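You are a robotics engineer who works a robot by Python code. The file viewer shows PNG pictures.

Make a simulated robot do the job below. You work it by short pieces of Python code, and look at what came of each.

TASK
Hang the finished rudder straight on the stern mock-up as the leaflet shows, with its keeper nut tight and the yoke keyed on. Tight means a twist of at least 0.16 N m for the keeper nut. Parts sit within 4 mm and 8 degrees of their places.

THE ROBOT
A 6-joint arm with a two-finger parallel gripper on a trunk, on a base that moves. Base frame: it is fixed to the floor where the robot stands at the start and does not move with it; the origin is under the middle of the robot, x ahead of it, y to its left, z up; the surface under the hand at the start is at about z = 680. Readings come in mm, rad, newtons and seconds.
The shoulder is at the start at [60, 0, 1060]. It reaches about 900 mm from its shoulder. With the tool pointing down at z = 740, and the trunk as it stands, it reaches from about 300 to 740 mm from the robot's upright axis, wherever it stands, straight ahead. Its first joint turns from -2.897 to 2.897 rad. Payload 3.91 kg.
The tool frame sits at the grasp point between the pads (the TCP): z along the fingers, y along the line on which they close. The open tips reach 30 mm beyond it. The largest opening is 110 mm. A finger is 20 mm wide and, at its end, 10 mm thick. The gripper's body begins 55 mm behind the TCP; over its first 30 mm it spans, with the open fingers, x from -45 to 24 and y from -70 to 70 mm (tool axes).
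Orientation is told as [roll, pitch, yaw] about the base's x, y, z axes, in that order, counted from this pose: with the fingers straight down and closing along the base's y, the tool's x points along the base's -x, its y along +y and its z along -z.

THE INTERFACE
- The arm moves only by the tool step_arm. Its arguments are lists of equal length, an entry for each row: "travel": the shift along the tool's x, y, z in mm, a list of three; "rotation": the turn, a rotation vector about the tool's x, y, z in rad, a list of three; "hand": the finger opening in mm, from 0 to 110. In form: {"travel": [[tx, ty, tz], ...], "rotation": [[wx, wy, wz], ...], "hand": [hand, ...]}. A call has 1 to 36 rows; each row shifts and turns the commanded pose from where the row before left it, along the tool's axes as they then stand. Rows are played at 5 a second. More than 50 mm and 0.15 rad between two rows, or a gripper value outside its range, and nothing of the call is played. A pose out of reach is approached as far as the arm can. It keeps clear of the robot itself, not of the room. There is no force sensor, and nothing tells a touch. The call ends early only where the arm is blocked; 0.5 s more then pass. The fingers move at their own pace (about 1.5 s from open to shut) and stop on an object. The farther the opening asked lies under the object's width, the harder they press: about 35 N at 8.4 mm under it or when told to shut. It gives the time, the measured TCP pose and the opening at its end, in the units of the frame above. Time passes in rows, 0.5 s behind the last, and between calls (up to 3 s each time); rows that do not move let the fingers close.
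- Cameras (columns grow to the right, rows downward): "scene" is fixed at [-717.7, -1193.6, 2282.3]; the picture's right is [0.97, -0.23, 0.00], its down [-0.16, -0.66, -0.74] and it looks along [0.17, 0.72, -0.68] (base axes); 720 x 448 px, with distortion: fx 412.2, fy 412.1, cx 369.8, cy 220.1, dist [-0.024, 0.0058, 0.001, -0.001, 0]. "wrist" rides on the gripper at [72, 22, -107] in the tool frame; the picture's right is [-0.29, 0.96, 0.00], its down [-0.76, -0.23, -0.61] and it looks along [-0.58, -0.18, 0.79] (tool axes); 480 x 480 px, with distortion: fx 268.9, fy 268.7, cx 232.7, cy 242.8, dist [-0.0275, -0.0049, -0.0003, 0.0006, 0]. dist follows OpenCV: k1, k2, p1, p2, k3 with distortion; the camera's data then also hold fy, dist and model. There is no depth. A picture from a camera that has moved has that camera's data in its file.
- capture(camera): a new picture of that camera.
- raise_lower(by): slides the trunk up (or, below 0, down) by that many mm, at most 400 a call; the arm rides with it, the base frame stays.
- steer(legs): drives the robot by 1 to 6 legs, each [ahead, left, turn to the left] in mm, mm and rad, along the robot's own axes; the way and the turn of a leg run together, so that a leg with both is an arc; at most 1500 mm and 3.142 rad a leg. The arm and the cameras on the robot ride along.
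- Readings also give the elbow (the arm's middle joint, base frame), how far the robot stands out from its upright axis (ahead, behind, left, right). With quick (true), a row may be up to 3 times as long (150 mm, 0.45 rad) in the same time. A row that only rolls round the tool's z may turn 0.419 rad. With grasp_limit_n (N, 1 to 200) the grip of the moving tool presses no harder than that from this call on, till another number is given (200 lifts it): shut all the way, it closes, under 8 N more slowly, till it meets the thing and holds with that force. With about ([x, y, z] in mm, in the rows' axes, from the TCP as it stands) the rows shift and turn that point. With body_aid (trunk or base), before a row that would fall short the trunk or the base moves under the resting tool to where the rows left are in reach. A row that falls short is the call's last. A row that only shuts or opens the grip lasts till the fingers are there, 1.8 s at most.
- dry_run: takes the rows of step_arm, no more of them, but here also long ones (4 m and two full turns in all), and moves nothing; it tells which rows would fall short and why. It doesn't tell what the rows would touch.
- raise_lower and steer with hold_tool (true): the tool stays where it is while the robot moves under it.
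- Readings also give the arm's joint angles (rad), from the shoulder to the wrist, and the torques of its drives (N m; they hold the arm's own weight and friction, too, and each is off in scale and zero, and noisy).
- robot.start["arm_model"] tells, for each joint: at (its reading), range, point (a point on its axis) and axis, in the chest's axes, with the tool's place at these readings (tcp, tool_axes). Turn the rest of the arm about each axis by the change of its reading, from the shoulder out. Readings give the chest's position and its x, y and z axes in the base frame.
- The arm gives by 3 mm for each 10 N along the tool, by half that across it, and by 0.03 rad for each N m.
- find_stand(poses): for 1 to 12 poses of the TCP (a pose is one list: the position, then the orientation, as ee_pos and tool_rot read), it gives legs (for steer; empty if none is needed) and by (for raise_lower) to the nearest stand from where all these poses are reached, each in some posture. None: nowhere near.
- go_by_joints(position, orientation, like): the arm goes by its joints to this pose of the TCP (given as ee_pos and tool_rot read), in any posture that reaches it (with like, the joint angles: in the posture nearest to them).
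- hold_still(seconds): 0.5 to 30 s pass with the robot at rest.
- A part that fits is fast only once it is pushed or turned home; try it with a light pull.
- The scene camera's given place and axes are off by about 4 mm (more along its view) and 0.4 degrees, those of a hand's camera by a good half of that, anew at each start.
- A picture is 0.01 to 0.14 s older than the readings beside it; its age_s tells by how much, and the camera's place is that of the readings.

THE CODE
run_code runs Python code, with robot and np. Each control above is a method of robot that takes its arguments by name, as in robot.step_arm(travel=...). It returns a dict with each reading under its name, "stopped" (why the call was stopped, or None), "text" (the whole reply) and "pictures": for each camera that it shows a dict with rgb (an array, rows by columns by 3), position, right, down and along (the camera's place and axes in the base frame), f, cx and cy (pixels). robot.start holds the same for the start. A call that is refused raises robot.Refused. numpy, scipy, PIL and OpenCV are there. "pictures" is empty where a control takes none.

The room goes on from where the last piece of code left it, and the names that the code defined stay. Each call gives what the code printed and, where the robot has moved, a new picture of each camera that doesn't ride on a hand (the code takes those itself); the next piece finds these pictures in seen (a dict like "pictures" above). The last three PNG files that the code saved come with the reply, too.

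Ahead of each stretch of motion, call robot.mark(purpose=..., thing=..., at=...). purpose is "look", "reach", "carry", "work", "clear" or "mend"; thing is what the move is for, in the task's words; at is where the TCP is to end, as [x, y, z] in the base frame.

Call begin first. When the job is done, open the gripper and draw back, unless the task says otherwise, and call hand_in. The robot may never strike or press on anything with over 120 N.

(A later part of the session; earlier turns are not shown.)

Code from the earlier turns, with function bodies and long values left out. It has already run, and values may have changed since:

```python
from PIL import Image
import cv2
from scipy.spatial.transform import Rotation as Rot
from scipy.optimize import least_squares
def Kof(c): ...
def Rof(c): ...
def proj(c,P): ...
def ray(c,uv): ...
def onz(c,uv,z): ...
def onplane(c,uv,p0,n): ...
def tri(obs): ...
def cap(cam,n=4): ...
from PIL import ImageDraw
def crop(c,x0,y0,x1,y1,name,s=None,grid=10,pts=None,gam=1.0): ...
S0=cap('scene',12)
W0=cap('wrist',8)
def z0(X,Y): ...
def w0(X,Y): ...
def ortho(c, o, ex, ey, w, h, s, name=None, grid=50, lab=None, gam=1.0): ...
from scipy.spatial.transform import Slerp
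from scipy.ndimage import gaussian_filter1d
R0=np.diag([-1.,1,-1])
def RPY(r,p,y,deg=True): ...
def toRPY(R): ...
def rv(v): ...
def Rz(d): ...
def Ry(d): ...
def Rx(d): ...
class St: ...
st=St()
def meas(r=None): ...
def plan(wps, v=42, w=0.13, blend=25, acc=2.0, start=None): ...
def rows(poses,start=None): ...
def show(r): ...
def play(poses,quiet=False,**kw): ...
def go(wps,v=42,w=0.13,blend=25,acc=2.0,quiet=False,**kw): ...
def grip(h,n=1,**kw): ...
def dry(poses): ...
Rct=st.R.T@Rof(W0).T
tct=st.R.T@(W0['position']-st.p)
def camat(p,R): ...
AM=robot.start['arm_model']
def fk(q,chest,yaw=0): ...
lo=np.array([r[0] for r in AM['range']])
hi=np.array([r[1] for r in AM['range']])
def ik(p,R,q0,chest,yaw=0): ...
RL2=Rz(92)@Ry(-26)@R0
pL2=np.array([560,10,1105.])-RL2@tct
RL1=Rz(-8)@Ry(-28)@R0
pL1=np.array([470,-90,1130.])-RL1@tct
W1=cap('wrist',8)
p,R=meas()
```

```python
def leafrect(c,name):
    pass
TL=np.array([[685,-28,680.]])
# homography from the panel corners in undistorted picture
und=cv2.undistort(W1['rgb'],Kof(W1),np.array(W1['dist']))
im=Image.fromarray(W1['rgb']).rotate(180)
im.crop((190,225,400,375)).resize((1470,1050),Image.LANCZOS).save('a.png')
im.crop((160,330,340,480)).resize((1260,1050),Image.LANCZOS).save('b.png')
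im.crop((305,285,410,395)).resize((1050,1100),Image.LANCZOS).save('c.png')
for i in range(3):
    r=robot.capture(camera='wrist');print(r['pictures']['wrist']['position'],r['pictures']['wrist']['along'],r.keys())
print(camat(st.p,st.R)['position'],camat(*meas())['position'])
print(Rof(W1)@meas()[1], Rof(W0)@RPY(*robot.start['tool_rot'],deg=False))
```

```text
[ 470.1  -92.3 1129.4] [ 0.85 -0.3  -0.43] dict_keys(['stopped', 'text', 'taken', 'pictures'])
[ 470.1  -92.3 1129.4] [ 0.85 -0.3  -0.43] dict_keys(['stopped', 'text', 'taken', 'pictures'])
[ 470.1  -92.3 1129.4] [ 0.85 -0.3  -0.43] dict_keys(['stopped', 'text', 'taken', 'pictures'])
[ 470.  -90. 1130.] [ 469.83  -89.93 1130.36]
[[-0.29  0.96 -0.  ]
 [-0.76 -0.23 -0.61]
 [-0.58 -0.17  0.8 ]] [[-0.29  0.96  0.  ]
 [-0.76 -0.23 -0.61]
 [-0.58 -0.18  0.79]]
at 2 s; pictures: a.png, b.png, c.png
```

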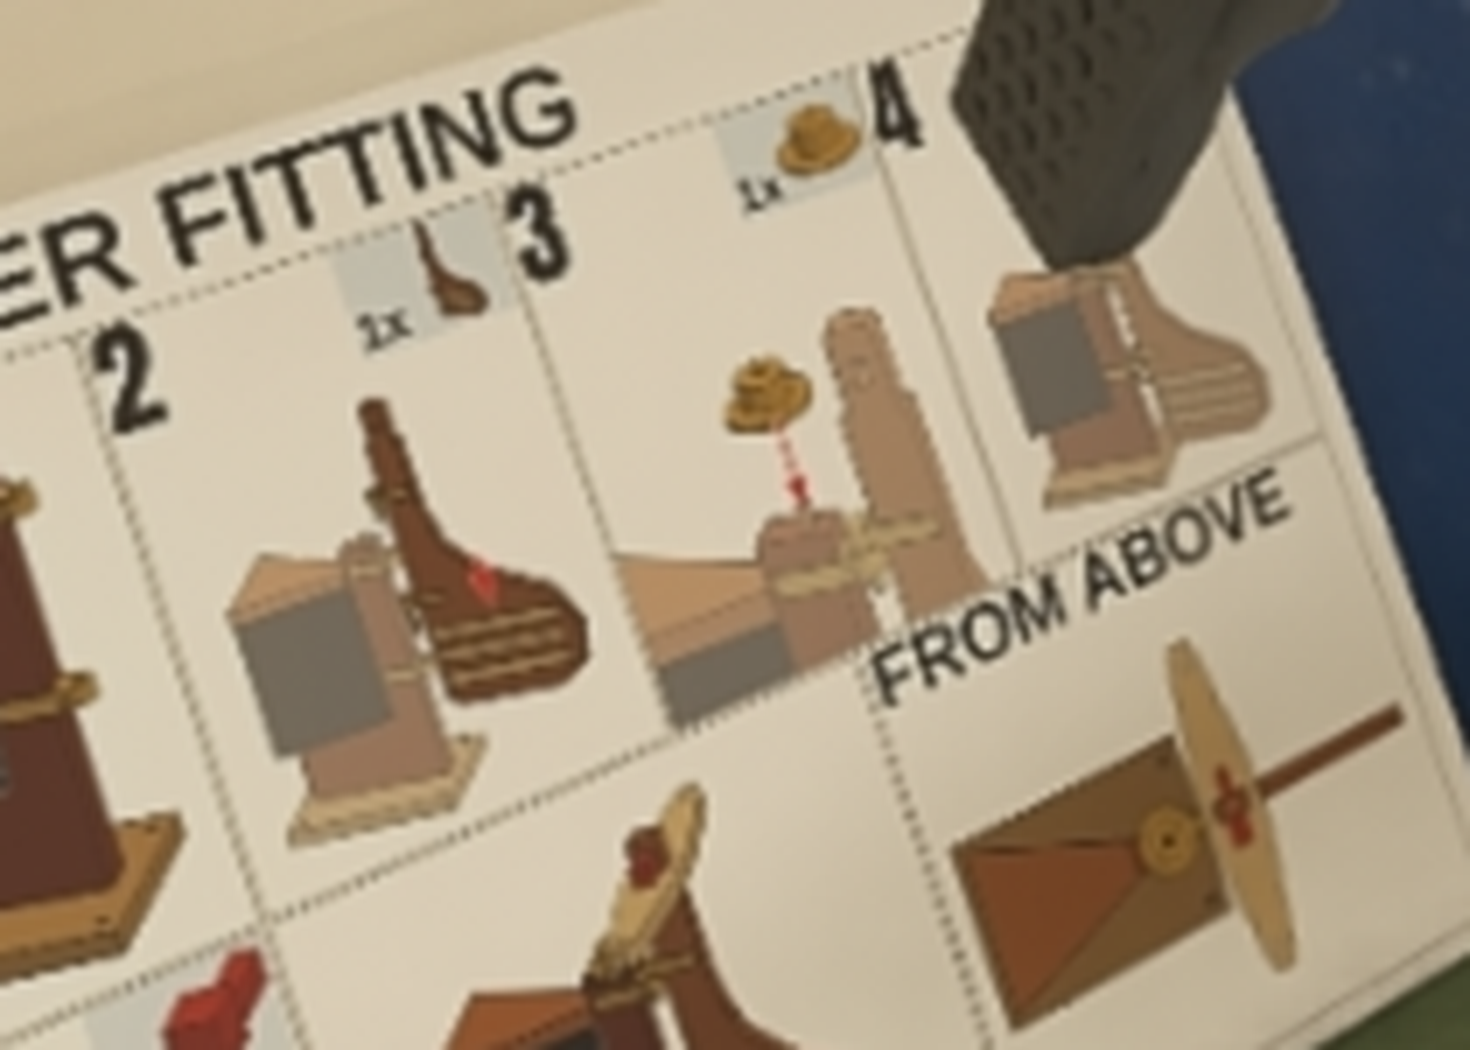

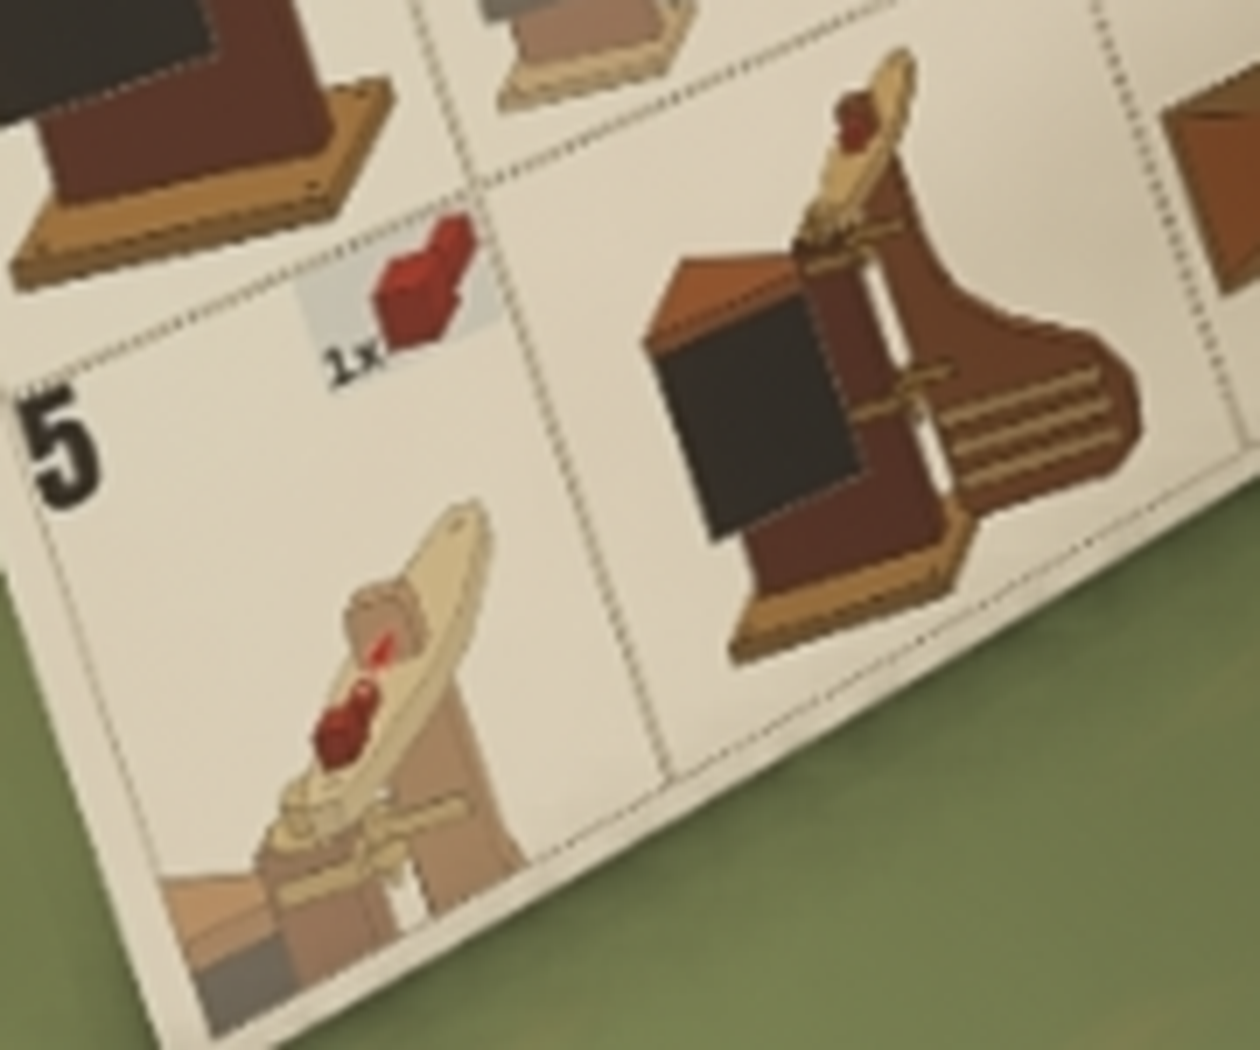

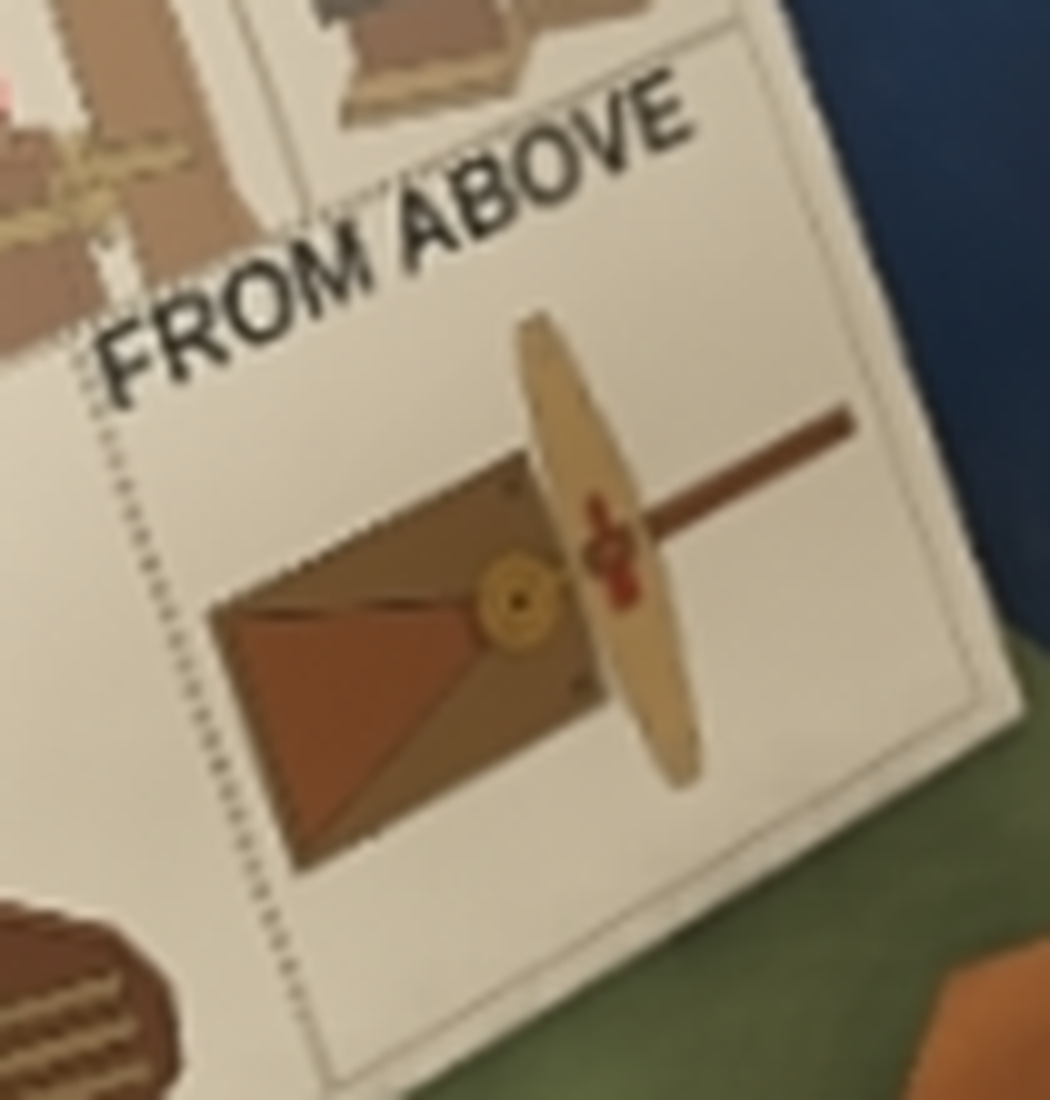

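```python
for n,uv in [('post foot',(538.5,219)),('low gud',(547.5,202)),('up gud',(555,182)),('stud top',(554,173))]:
    print(n,onplane(S0,uv,[620,0,0],[1,0,0]))
RL2=Rz(95)@Ry(-26)@R0; pL2=np.array([565,5,1105.])-RL2@tct
print(pL2)
robot.mark(purpose='look',thing='stern mock-up',at=pL2.tolist())
go([(pL2,RL2)])
W2=cap('wrist',8)
Image.fromarray(W2['rgb']).resize((1200,1200),Image.LANCZOS).save('a.png')
p,R=meas(); print(R.T@(W2['position']-p),st.R.T@(W2['position']-st.p))
```

```text
post foot [620.   269.15 703.11]
low gud [620.   250.07 845.49]
up gud [620.   250.26 981.82]
stud top [ 620.    279.82 1018.73]
[ 578.06  118.19 1039.87]
t 5.8 stopped None pos [ 577.3  118.2 1040.4] err [-0.76  0.01  0.53] rot err(deg) [-0.38 -0.14  0.18] grip 109.9
  q [-0.056, 0.709, 0.0, 1.169, 0.466, 1.307, -1.74] tq [-0.19, -18.29, 0.34, -5.81, 0.4, 0.03, 0.11] chest [1.4, 1.2, 1061.0]
[  71.86   20.27 -106.68] [  70.9   20.8 -107.6]
at 6 s; pictures: scene, a.png
```

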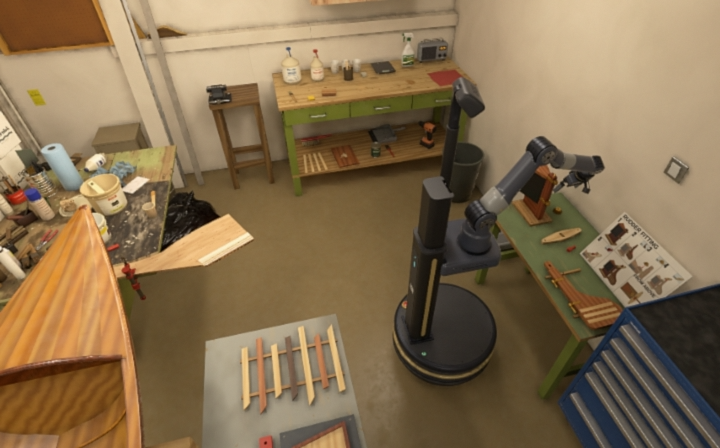

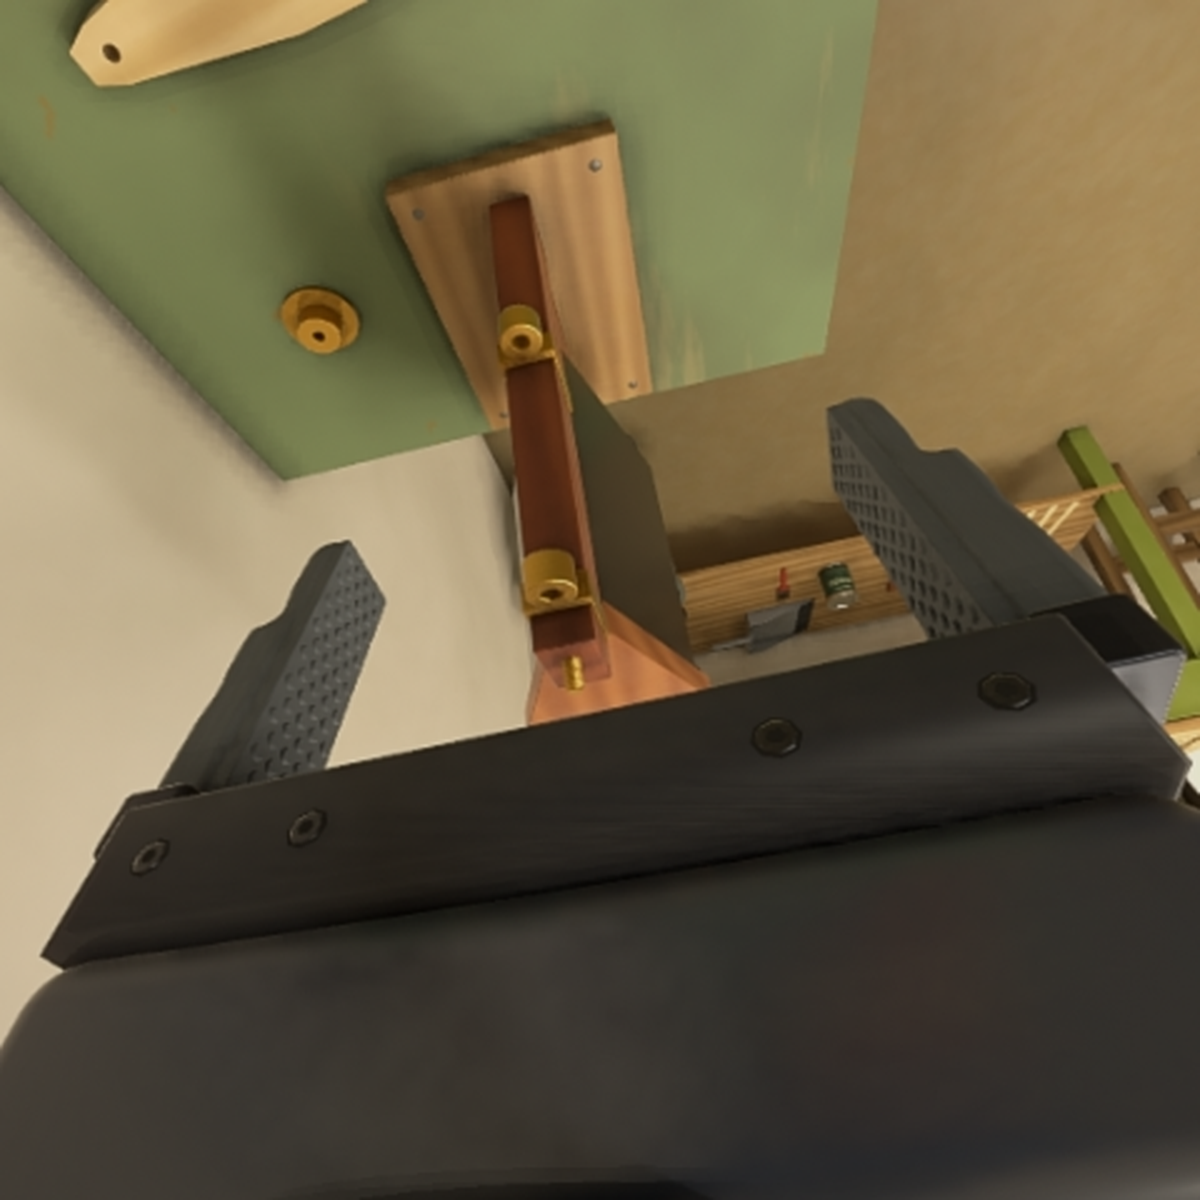

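```python
crop(W2,100,40,270,180,'a.png',s=8)
crop(W2,190,205,260,290,'b.png',s=12,grid=5)
crop(W0,390,90,480,210,'c.png',s=10)
```

```text
a.png origin 100 40 scale 8
b.png origin 190 205 scale 12
c.png origin 390 90 scale 10
at 6 s; pictures: a.png, b.png, c.png
```

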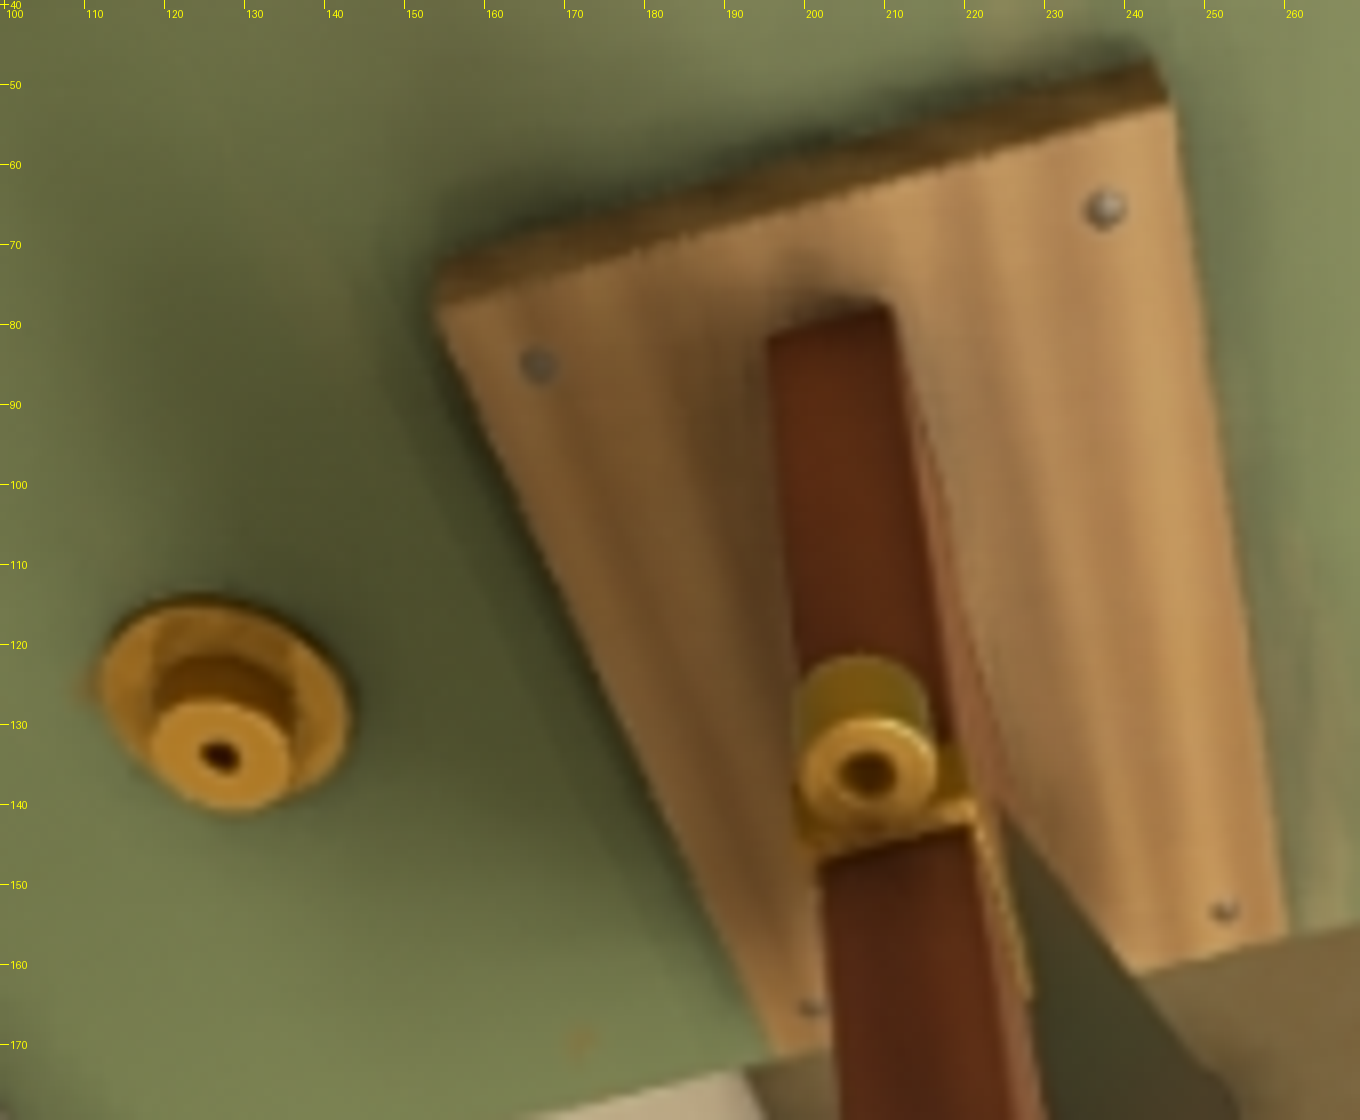

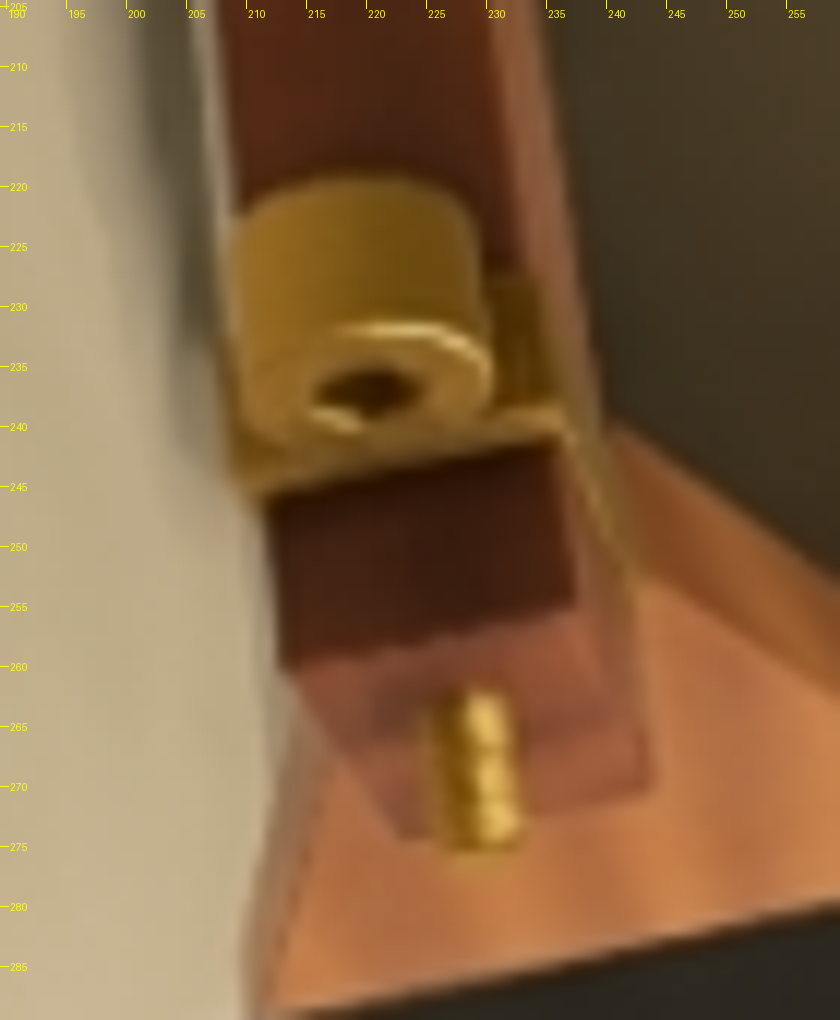

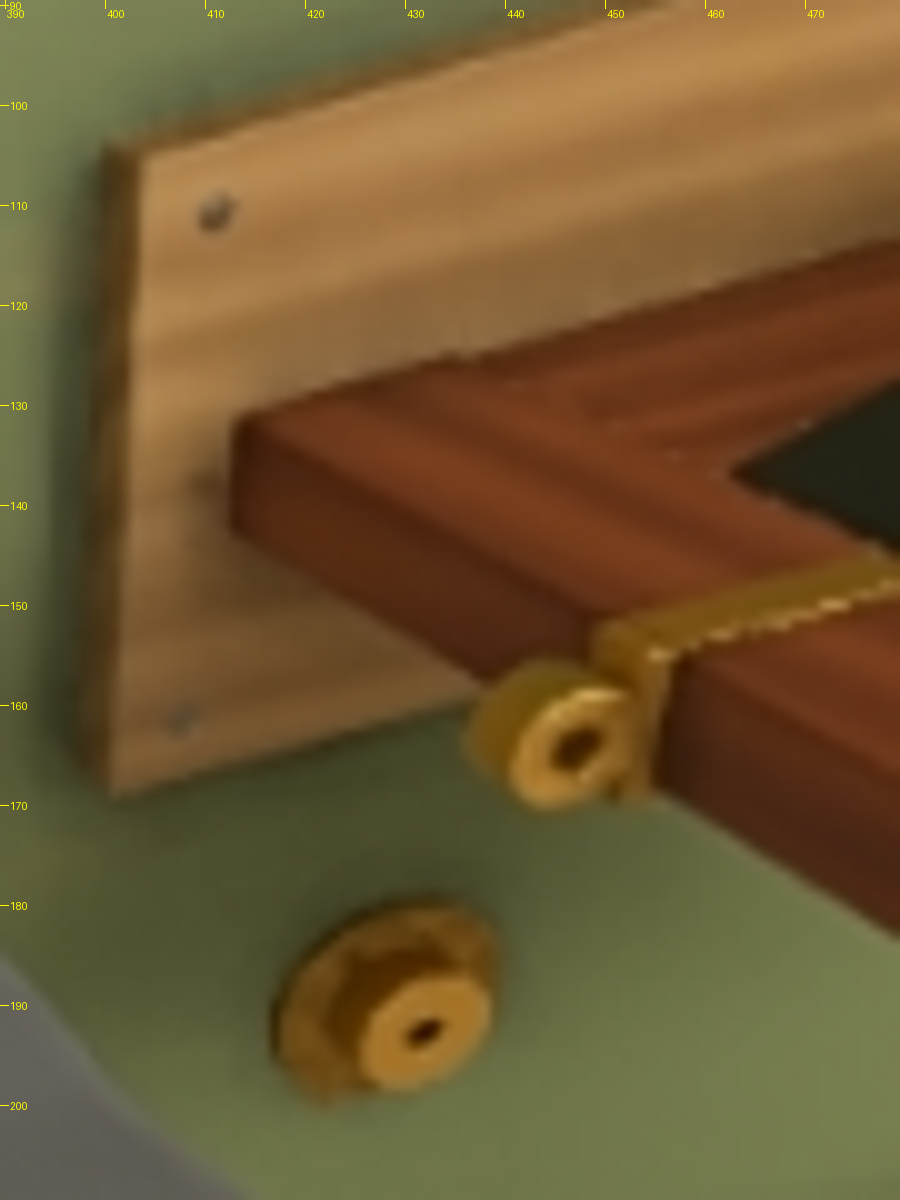

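```python
def px(o,s,X,Y): return (o[0]+X/s-.5,o[1]+Y/s-.5)
A=lambda X,Y:px((100,40),8,X,Y);B=lambda X,Y:px((190,205),12,X,Y);C=lambda X,Y:px((390,90),10,X,Y)
OB={}
OB['screwN']=[(W2,A(1105,209)),(W0,C(217,214))]
OB['screwF']=[(W2,A(538,366)),(W0,C(181,719))]
OB['plateN']=[(W2,A(1172,102)),(W0,C(142,159))]
OB['plateF']=[(W2,A(435,309)),(W0,C(112,797))]
OB['plateNb']=[(W2,A(1154,61)),(W0,C(104,145))]
OB['postN']=[(W2,A(890,305)),(W0,C(238,416))]
OB['postF']=[(W2,A(767,339)),(W0,C(231,524))]
OB['lowG']=[(W2,A(869,773)),(W0,C(574,748))]
OB['nut']=[(W2,A(220,756)),(W0,C(424,1031))]
for k,v in OB.items(): print(k,tri(v))
G=tri(OB['lowG'])[0]
print('upG',onplane(W2,B(367,393),G,[0,1,0]))
pN=tri(OB['postN'])[0]
for n,uv in [('post top aft F',B(281,669)),('post top aft N',B(576,604))]: print(n,onplane(W2,uv,pN,[0,1,0]))
zt=onplane(W2,B(576,604),pN,[0,1,0])[2]
for n,uv in [('post top fwd F',B(402,841)),('post top fwd N',B(657,787)),('stud base',B(467,708))]: print(n,onz(W2,uv,zt))
sb=onz(W2,B(467,708),zt);print('stud top',onplane(W2,B(482,838),sb,[0,1,0]))
zp=tri(OB['screwN'])[0][2]
for uv in [A(1224,911),A(811,1008),A(1288,935),A(780,1057)]: print(onz(W2,uv,zp))
n=tri(OB['nut'])[0]
for uv in [A(149,748),A(291,763),A(98,690),A(352,715)]: print(onz(W2,uv,n[2]),onz(W2,uv,688))
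for uv in [(114,191.5),(330,140),(350,2),(2,76)]: print('table',onz(W2,uv,680))
```

```text
screwN (array([548.48, 238.25, 692.27]), [array([-0.1, -0.8]), array([ 0.6, -0. ])])
screwF (array([660.47, 241.67, 688.48]), [array([-0.2, -1. ]), array([0.7, 0. ])])
plateN (array([533.68, 223.02, 691.69]), [array([-0.1, -0.9]), array([ 0.6, -0.1])])
plateF (array([674.39, 226.09, 690.21]), [array([-0.2, -0.6]), array([0.4, 0. ])])
plateNb (array([534.6 , 224.23, 674.24]), [array([-0.1, -0.9]), array([ 0.7, -0.1])])
postN (array([591.53, 245.52, 692.7 ]), [array([-0.1, -0.7]), array([ 0.5, -0. ])])
postF (array([616.26, 247.43, 690.14]), [array([-0.1, -0.7]), array([0.5, 0. ])])
lowG (array([602.93, 227.92, 838.23]), [array([-0. , -1.3]), array([1. , 0.2])])
nut (array([762.53, 308.06, 686.78]), [array([-0.1, -1. ]), array([0.7, 0.2])])
upG [603.1  227.92 980.57]
post top aft F [615.86 245.52 994.81]
post top aft N [590.78 245.52 994.02]
post top fwd F [615.08 290.76 994.02]
post top fwd N [590.06 288.96 994.02]
stud base [603.23 262.42 994.02]
stud top [ 603.38  262.42 1006.16]
[546.39 420.06 692.27]
[657.25 421.21 692.27]
[530.78 433.46 692.27]
[670.28 436.27 692.27]
[776.98 303.62 686.78] [776.37 302.75 688.  ]
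[749.47 316.28 686.78] [748.94 315.38 688.  ]
[779.26 286.91 686.78] [778.64 286.09 688.  ]
[730.76 308.26 686.78] [730.28 307.38 688.  ]
table [874.57 451.64 680.  ]
table [380.52 443.14 680.  ]
table [386.07 198.84 680.  ]
table [883.58 169.95 680.  ]
at 6 s; pictures: none, as the robot has not moved
```

```python
TH=50
Rg=Rz(91.1)@Ry(TH)@R0
g=np.array([469,-149,700.]); pg=g-12*Rg[:,2]
ppre=pg+[0,0,105]
ch=np.array(st.r['chest position'])
q,e=ik(pg,Rg,st.r['joint angles'],ch);print(q,e)
Rh=Rz(1.1)@Ry(-(90-TH))@R0; ph=np.array([603,191,1015+45.])-12*Rh[:,2]
print(ik(ph,Rh,st.r['joint angles'],ch))
P=plan([(np.array([520,-20,960.]),Rz(93)@Ry(15)@R0),(ppre,Rg,100)],blend=60)
dry(P)
robot.mark(purpose='reach',thing='rudder',at=pg.tolist())
play(P)
W3=cap('wrist',8); M3=meas()
Image.fromarray(W3['rgb']).resize((1200,1200),Image.LANCZOS).save('a.png')
p,R=meas(); print(R.T@(W3['position']-p),st.R.T@(W3['position']-st.p))
```

```text
[-0.04  1.35  0.    1.51 -1.27  0.92 -0.41] 8.7425669806234
(array([-0.41,  0.51,  0.  ,  1.48, -0.42,  0.55,  0.66]), np.float64(8.657203398807699))
every row is in reach
t 8.9 stopped None pos [ 469.9 -142.   815. ] err [ 1.08 -2.19  2.29] rot err(deg) [-0.03  0.29 -0.12] grip 100.1
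  q [-0.035, 1.049, 0.0, 1.682, -1.23, 0.948, -0.518] tq [0.15, -18.05, 0.64, -1.5, -0.52, 0.73, 0.09] chest [1.4, 1.1, 1061.1]
[  72.06   20.74 -105.64] [  75.25   19.   -105.54]
at 9 s; pictures: scene, a.png
```

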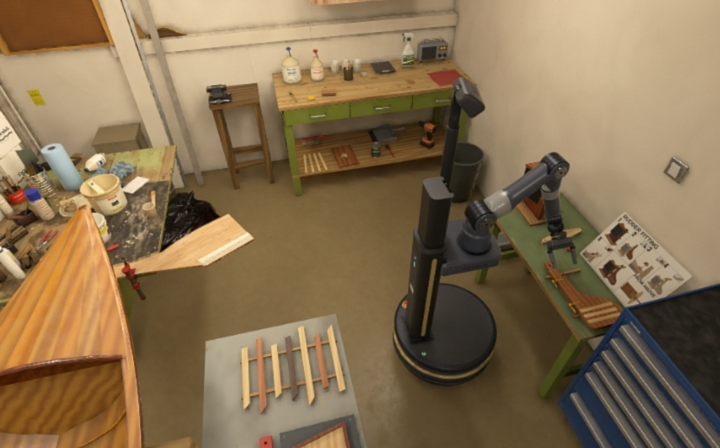

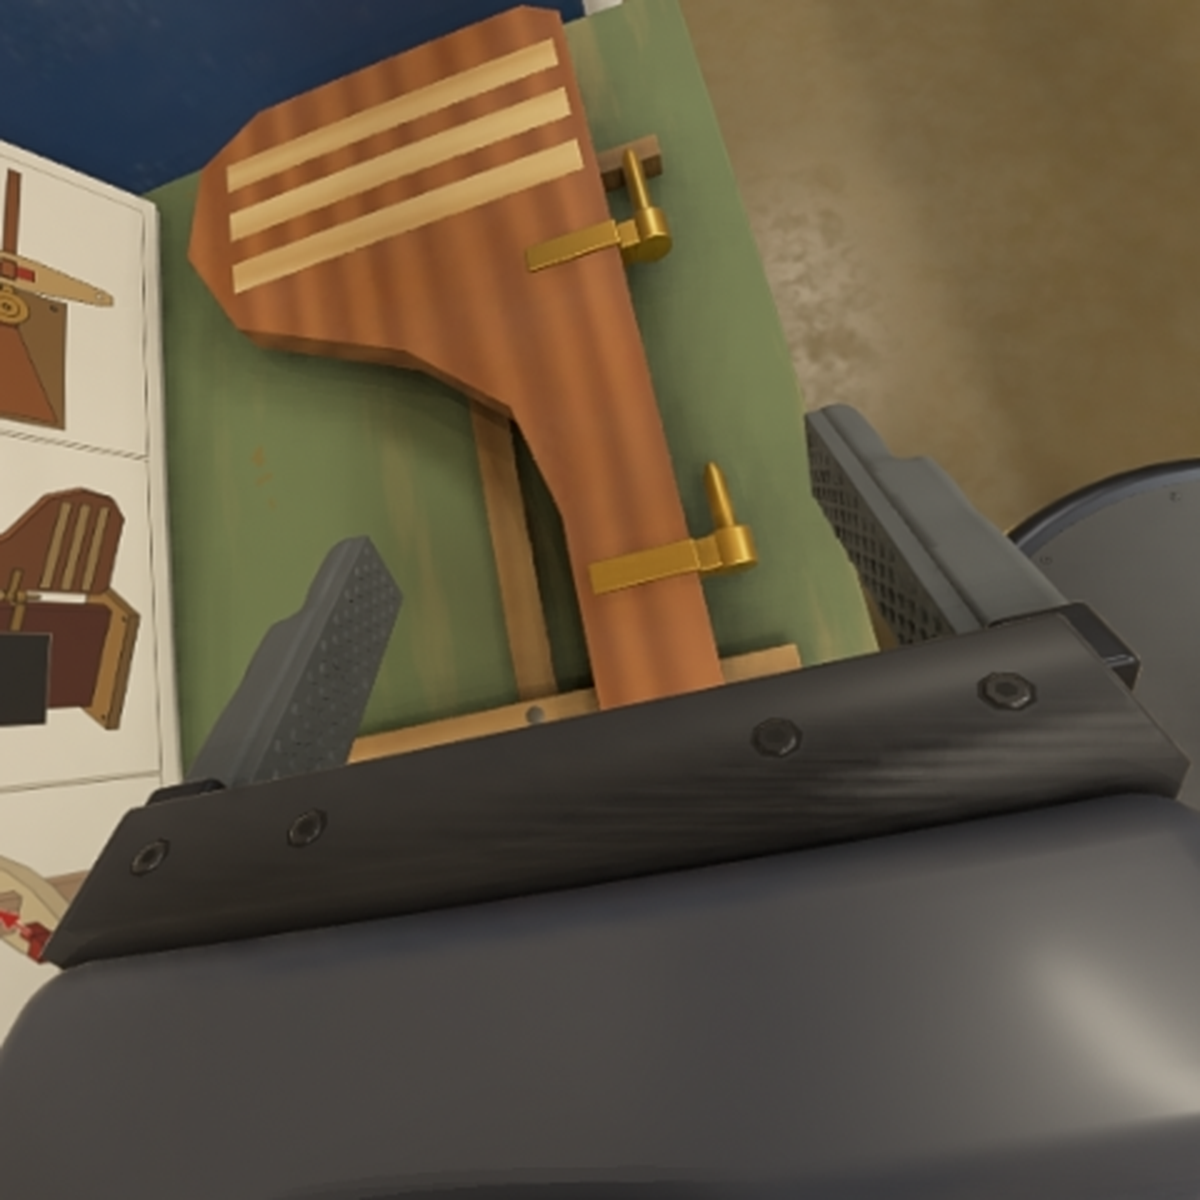

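```python
crop(W3,190,165,330,305,'a.png',s=9)
crop(W3,180,0,290,120,'b.png',s=10)
crop(W0,170,95,270,195,'c.png',s=12)
```

```text
a.png origin 190 165 scale 9
b.png origin 180 0 scale 10
c.png origin 170 95 scale 12
at 9 s; pictures: a.png, b.png, c.png
```

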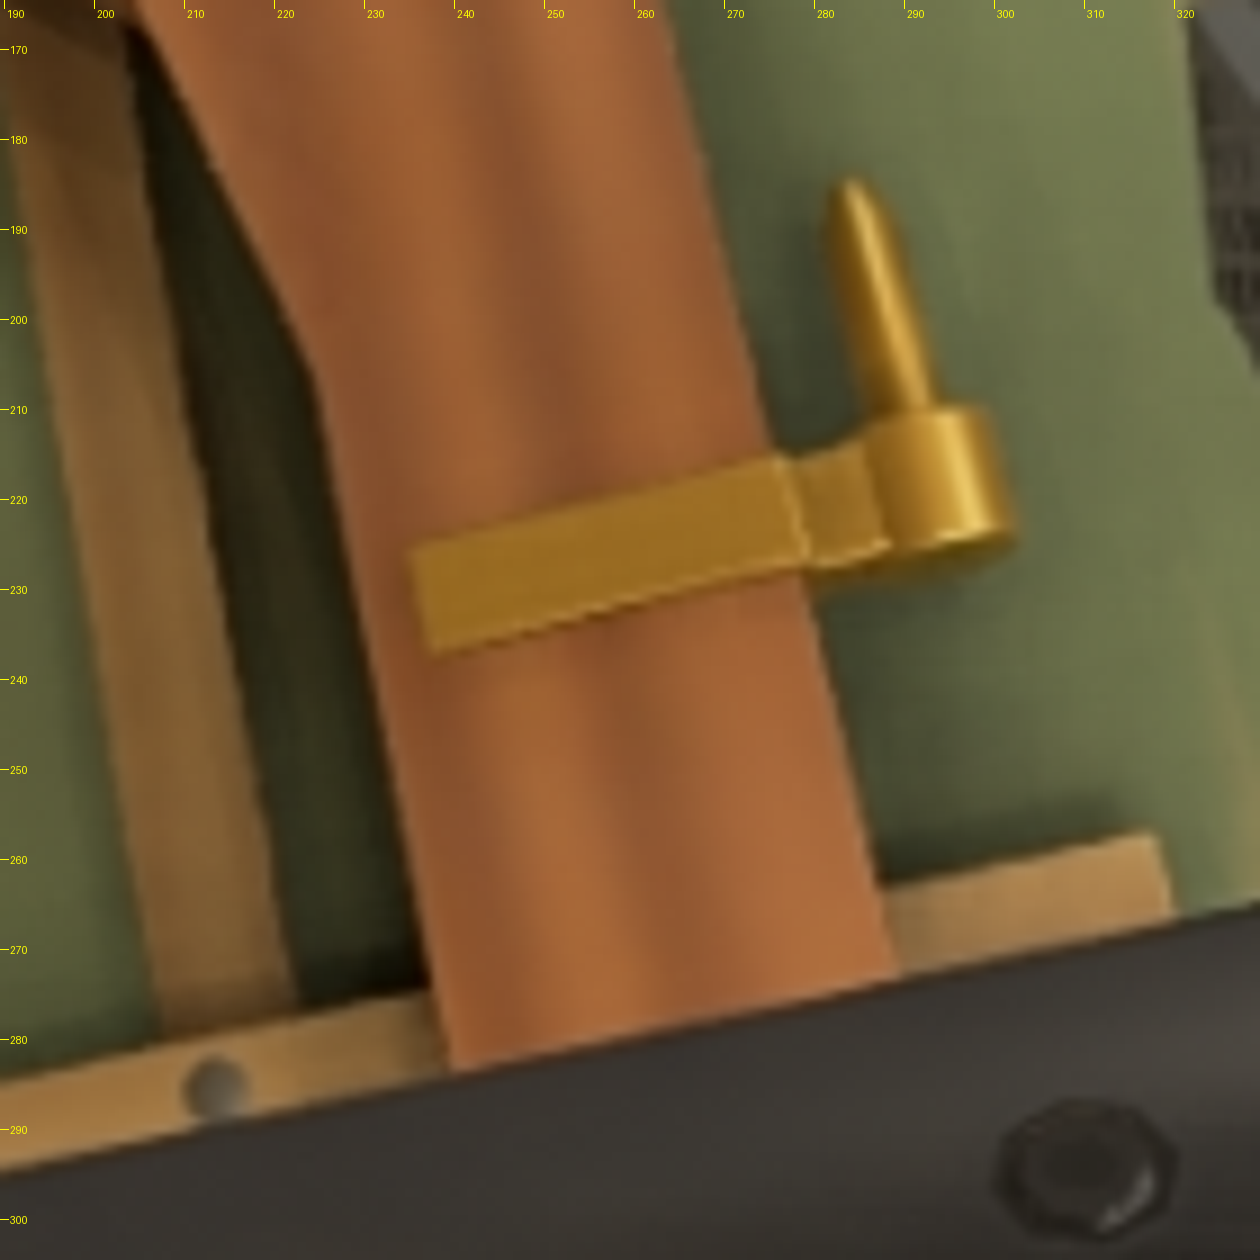

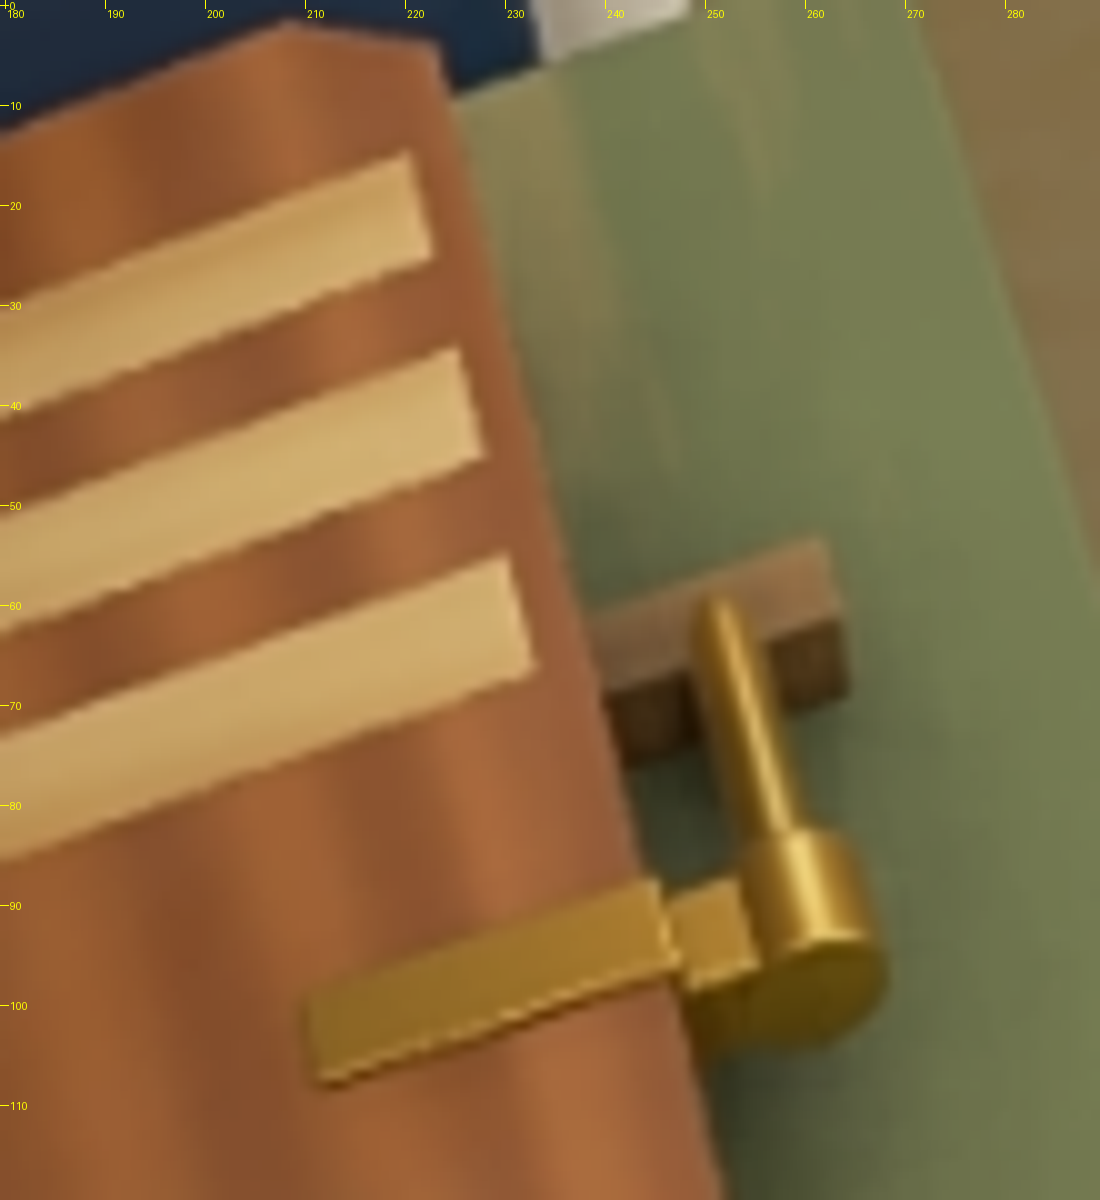

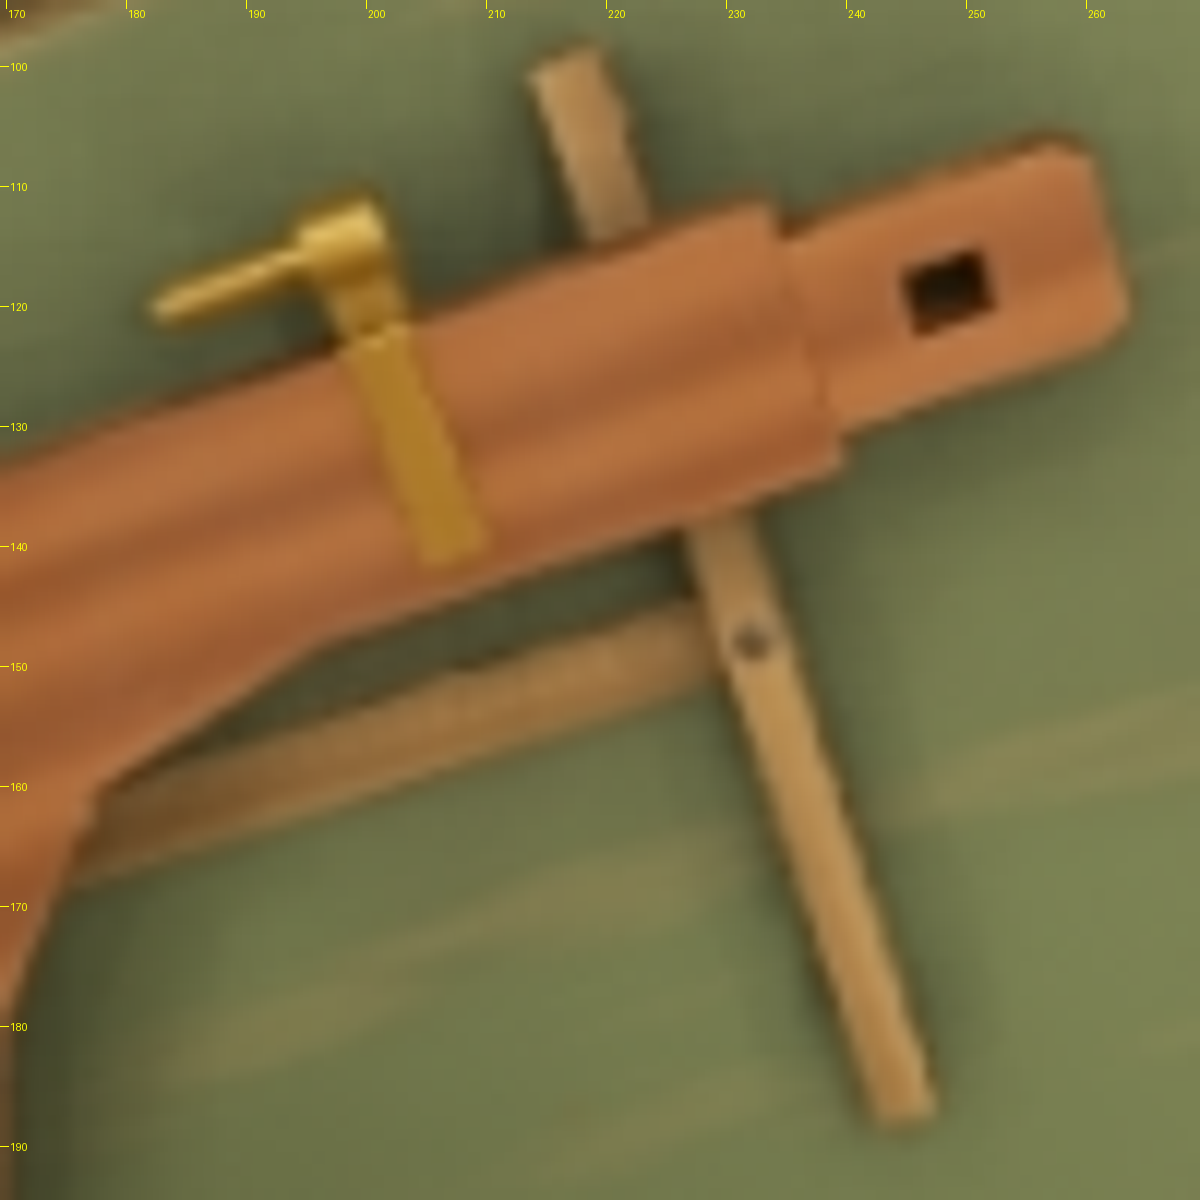

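```python
crop(W0,80,125,180,235,'a.png',s=11)
crop(W3,65,30,215,175,'b.png',s=8)
crop(W1,0,0,130,130,'c.png',s=9)
```

```text
a.png origin 80 125 scale 11
b.png origin 65 30 scale 8
c.png origin 0 0 scale 9
at 9 s; pictures: a.png, b.png, c.png
```

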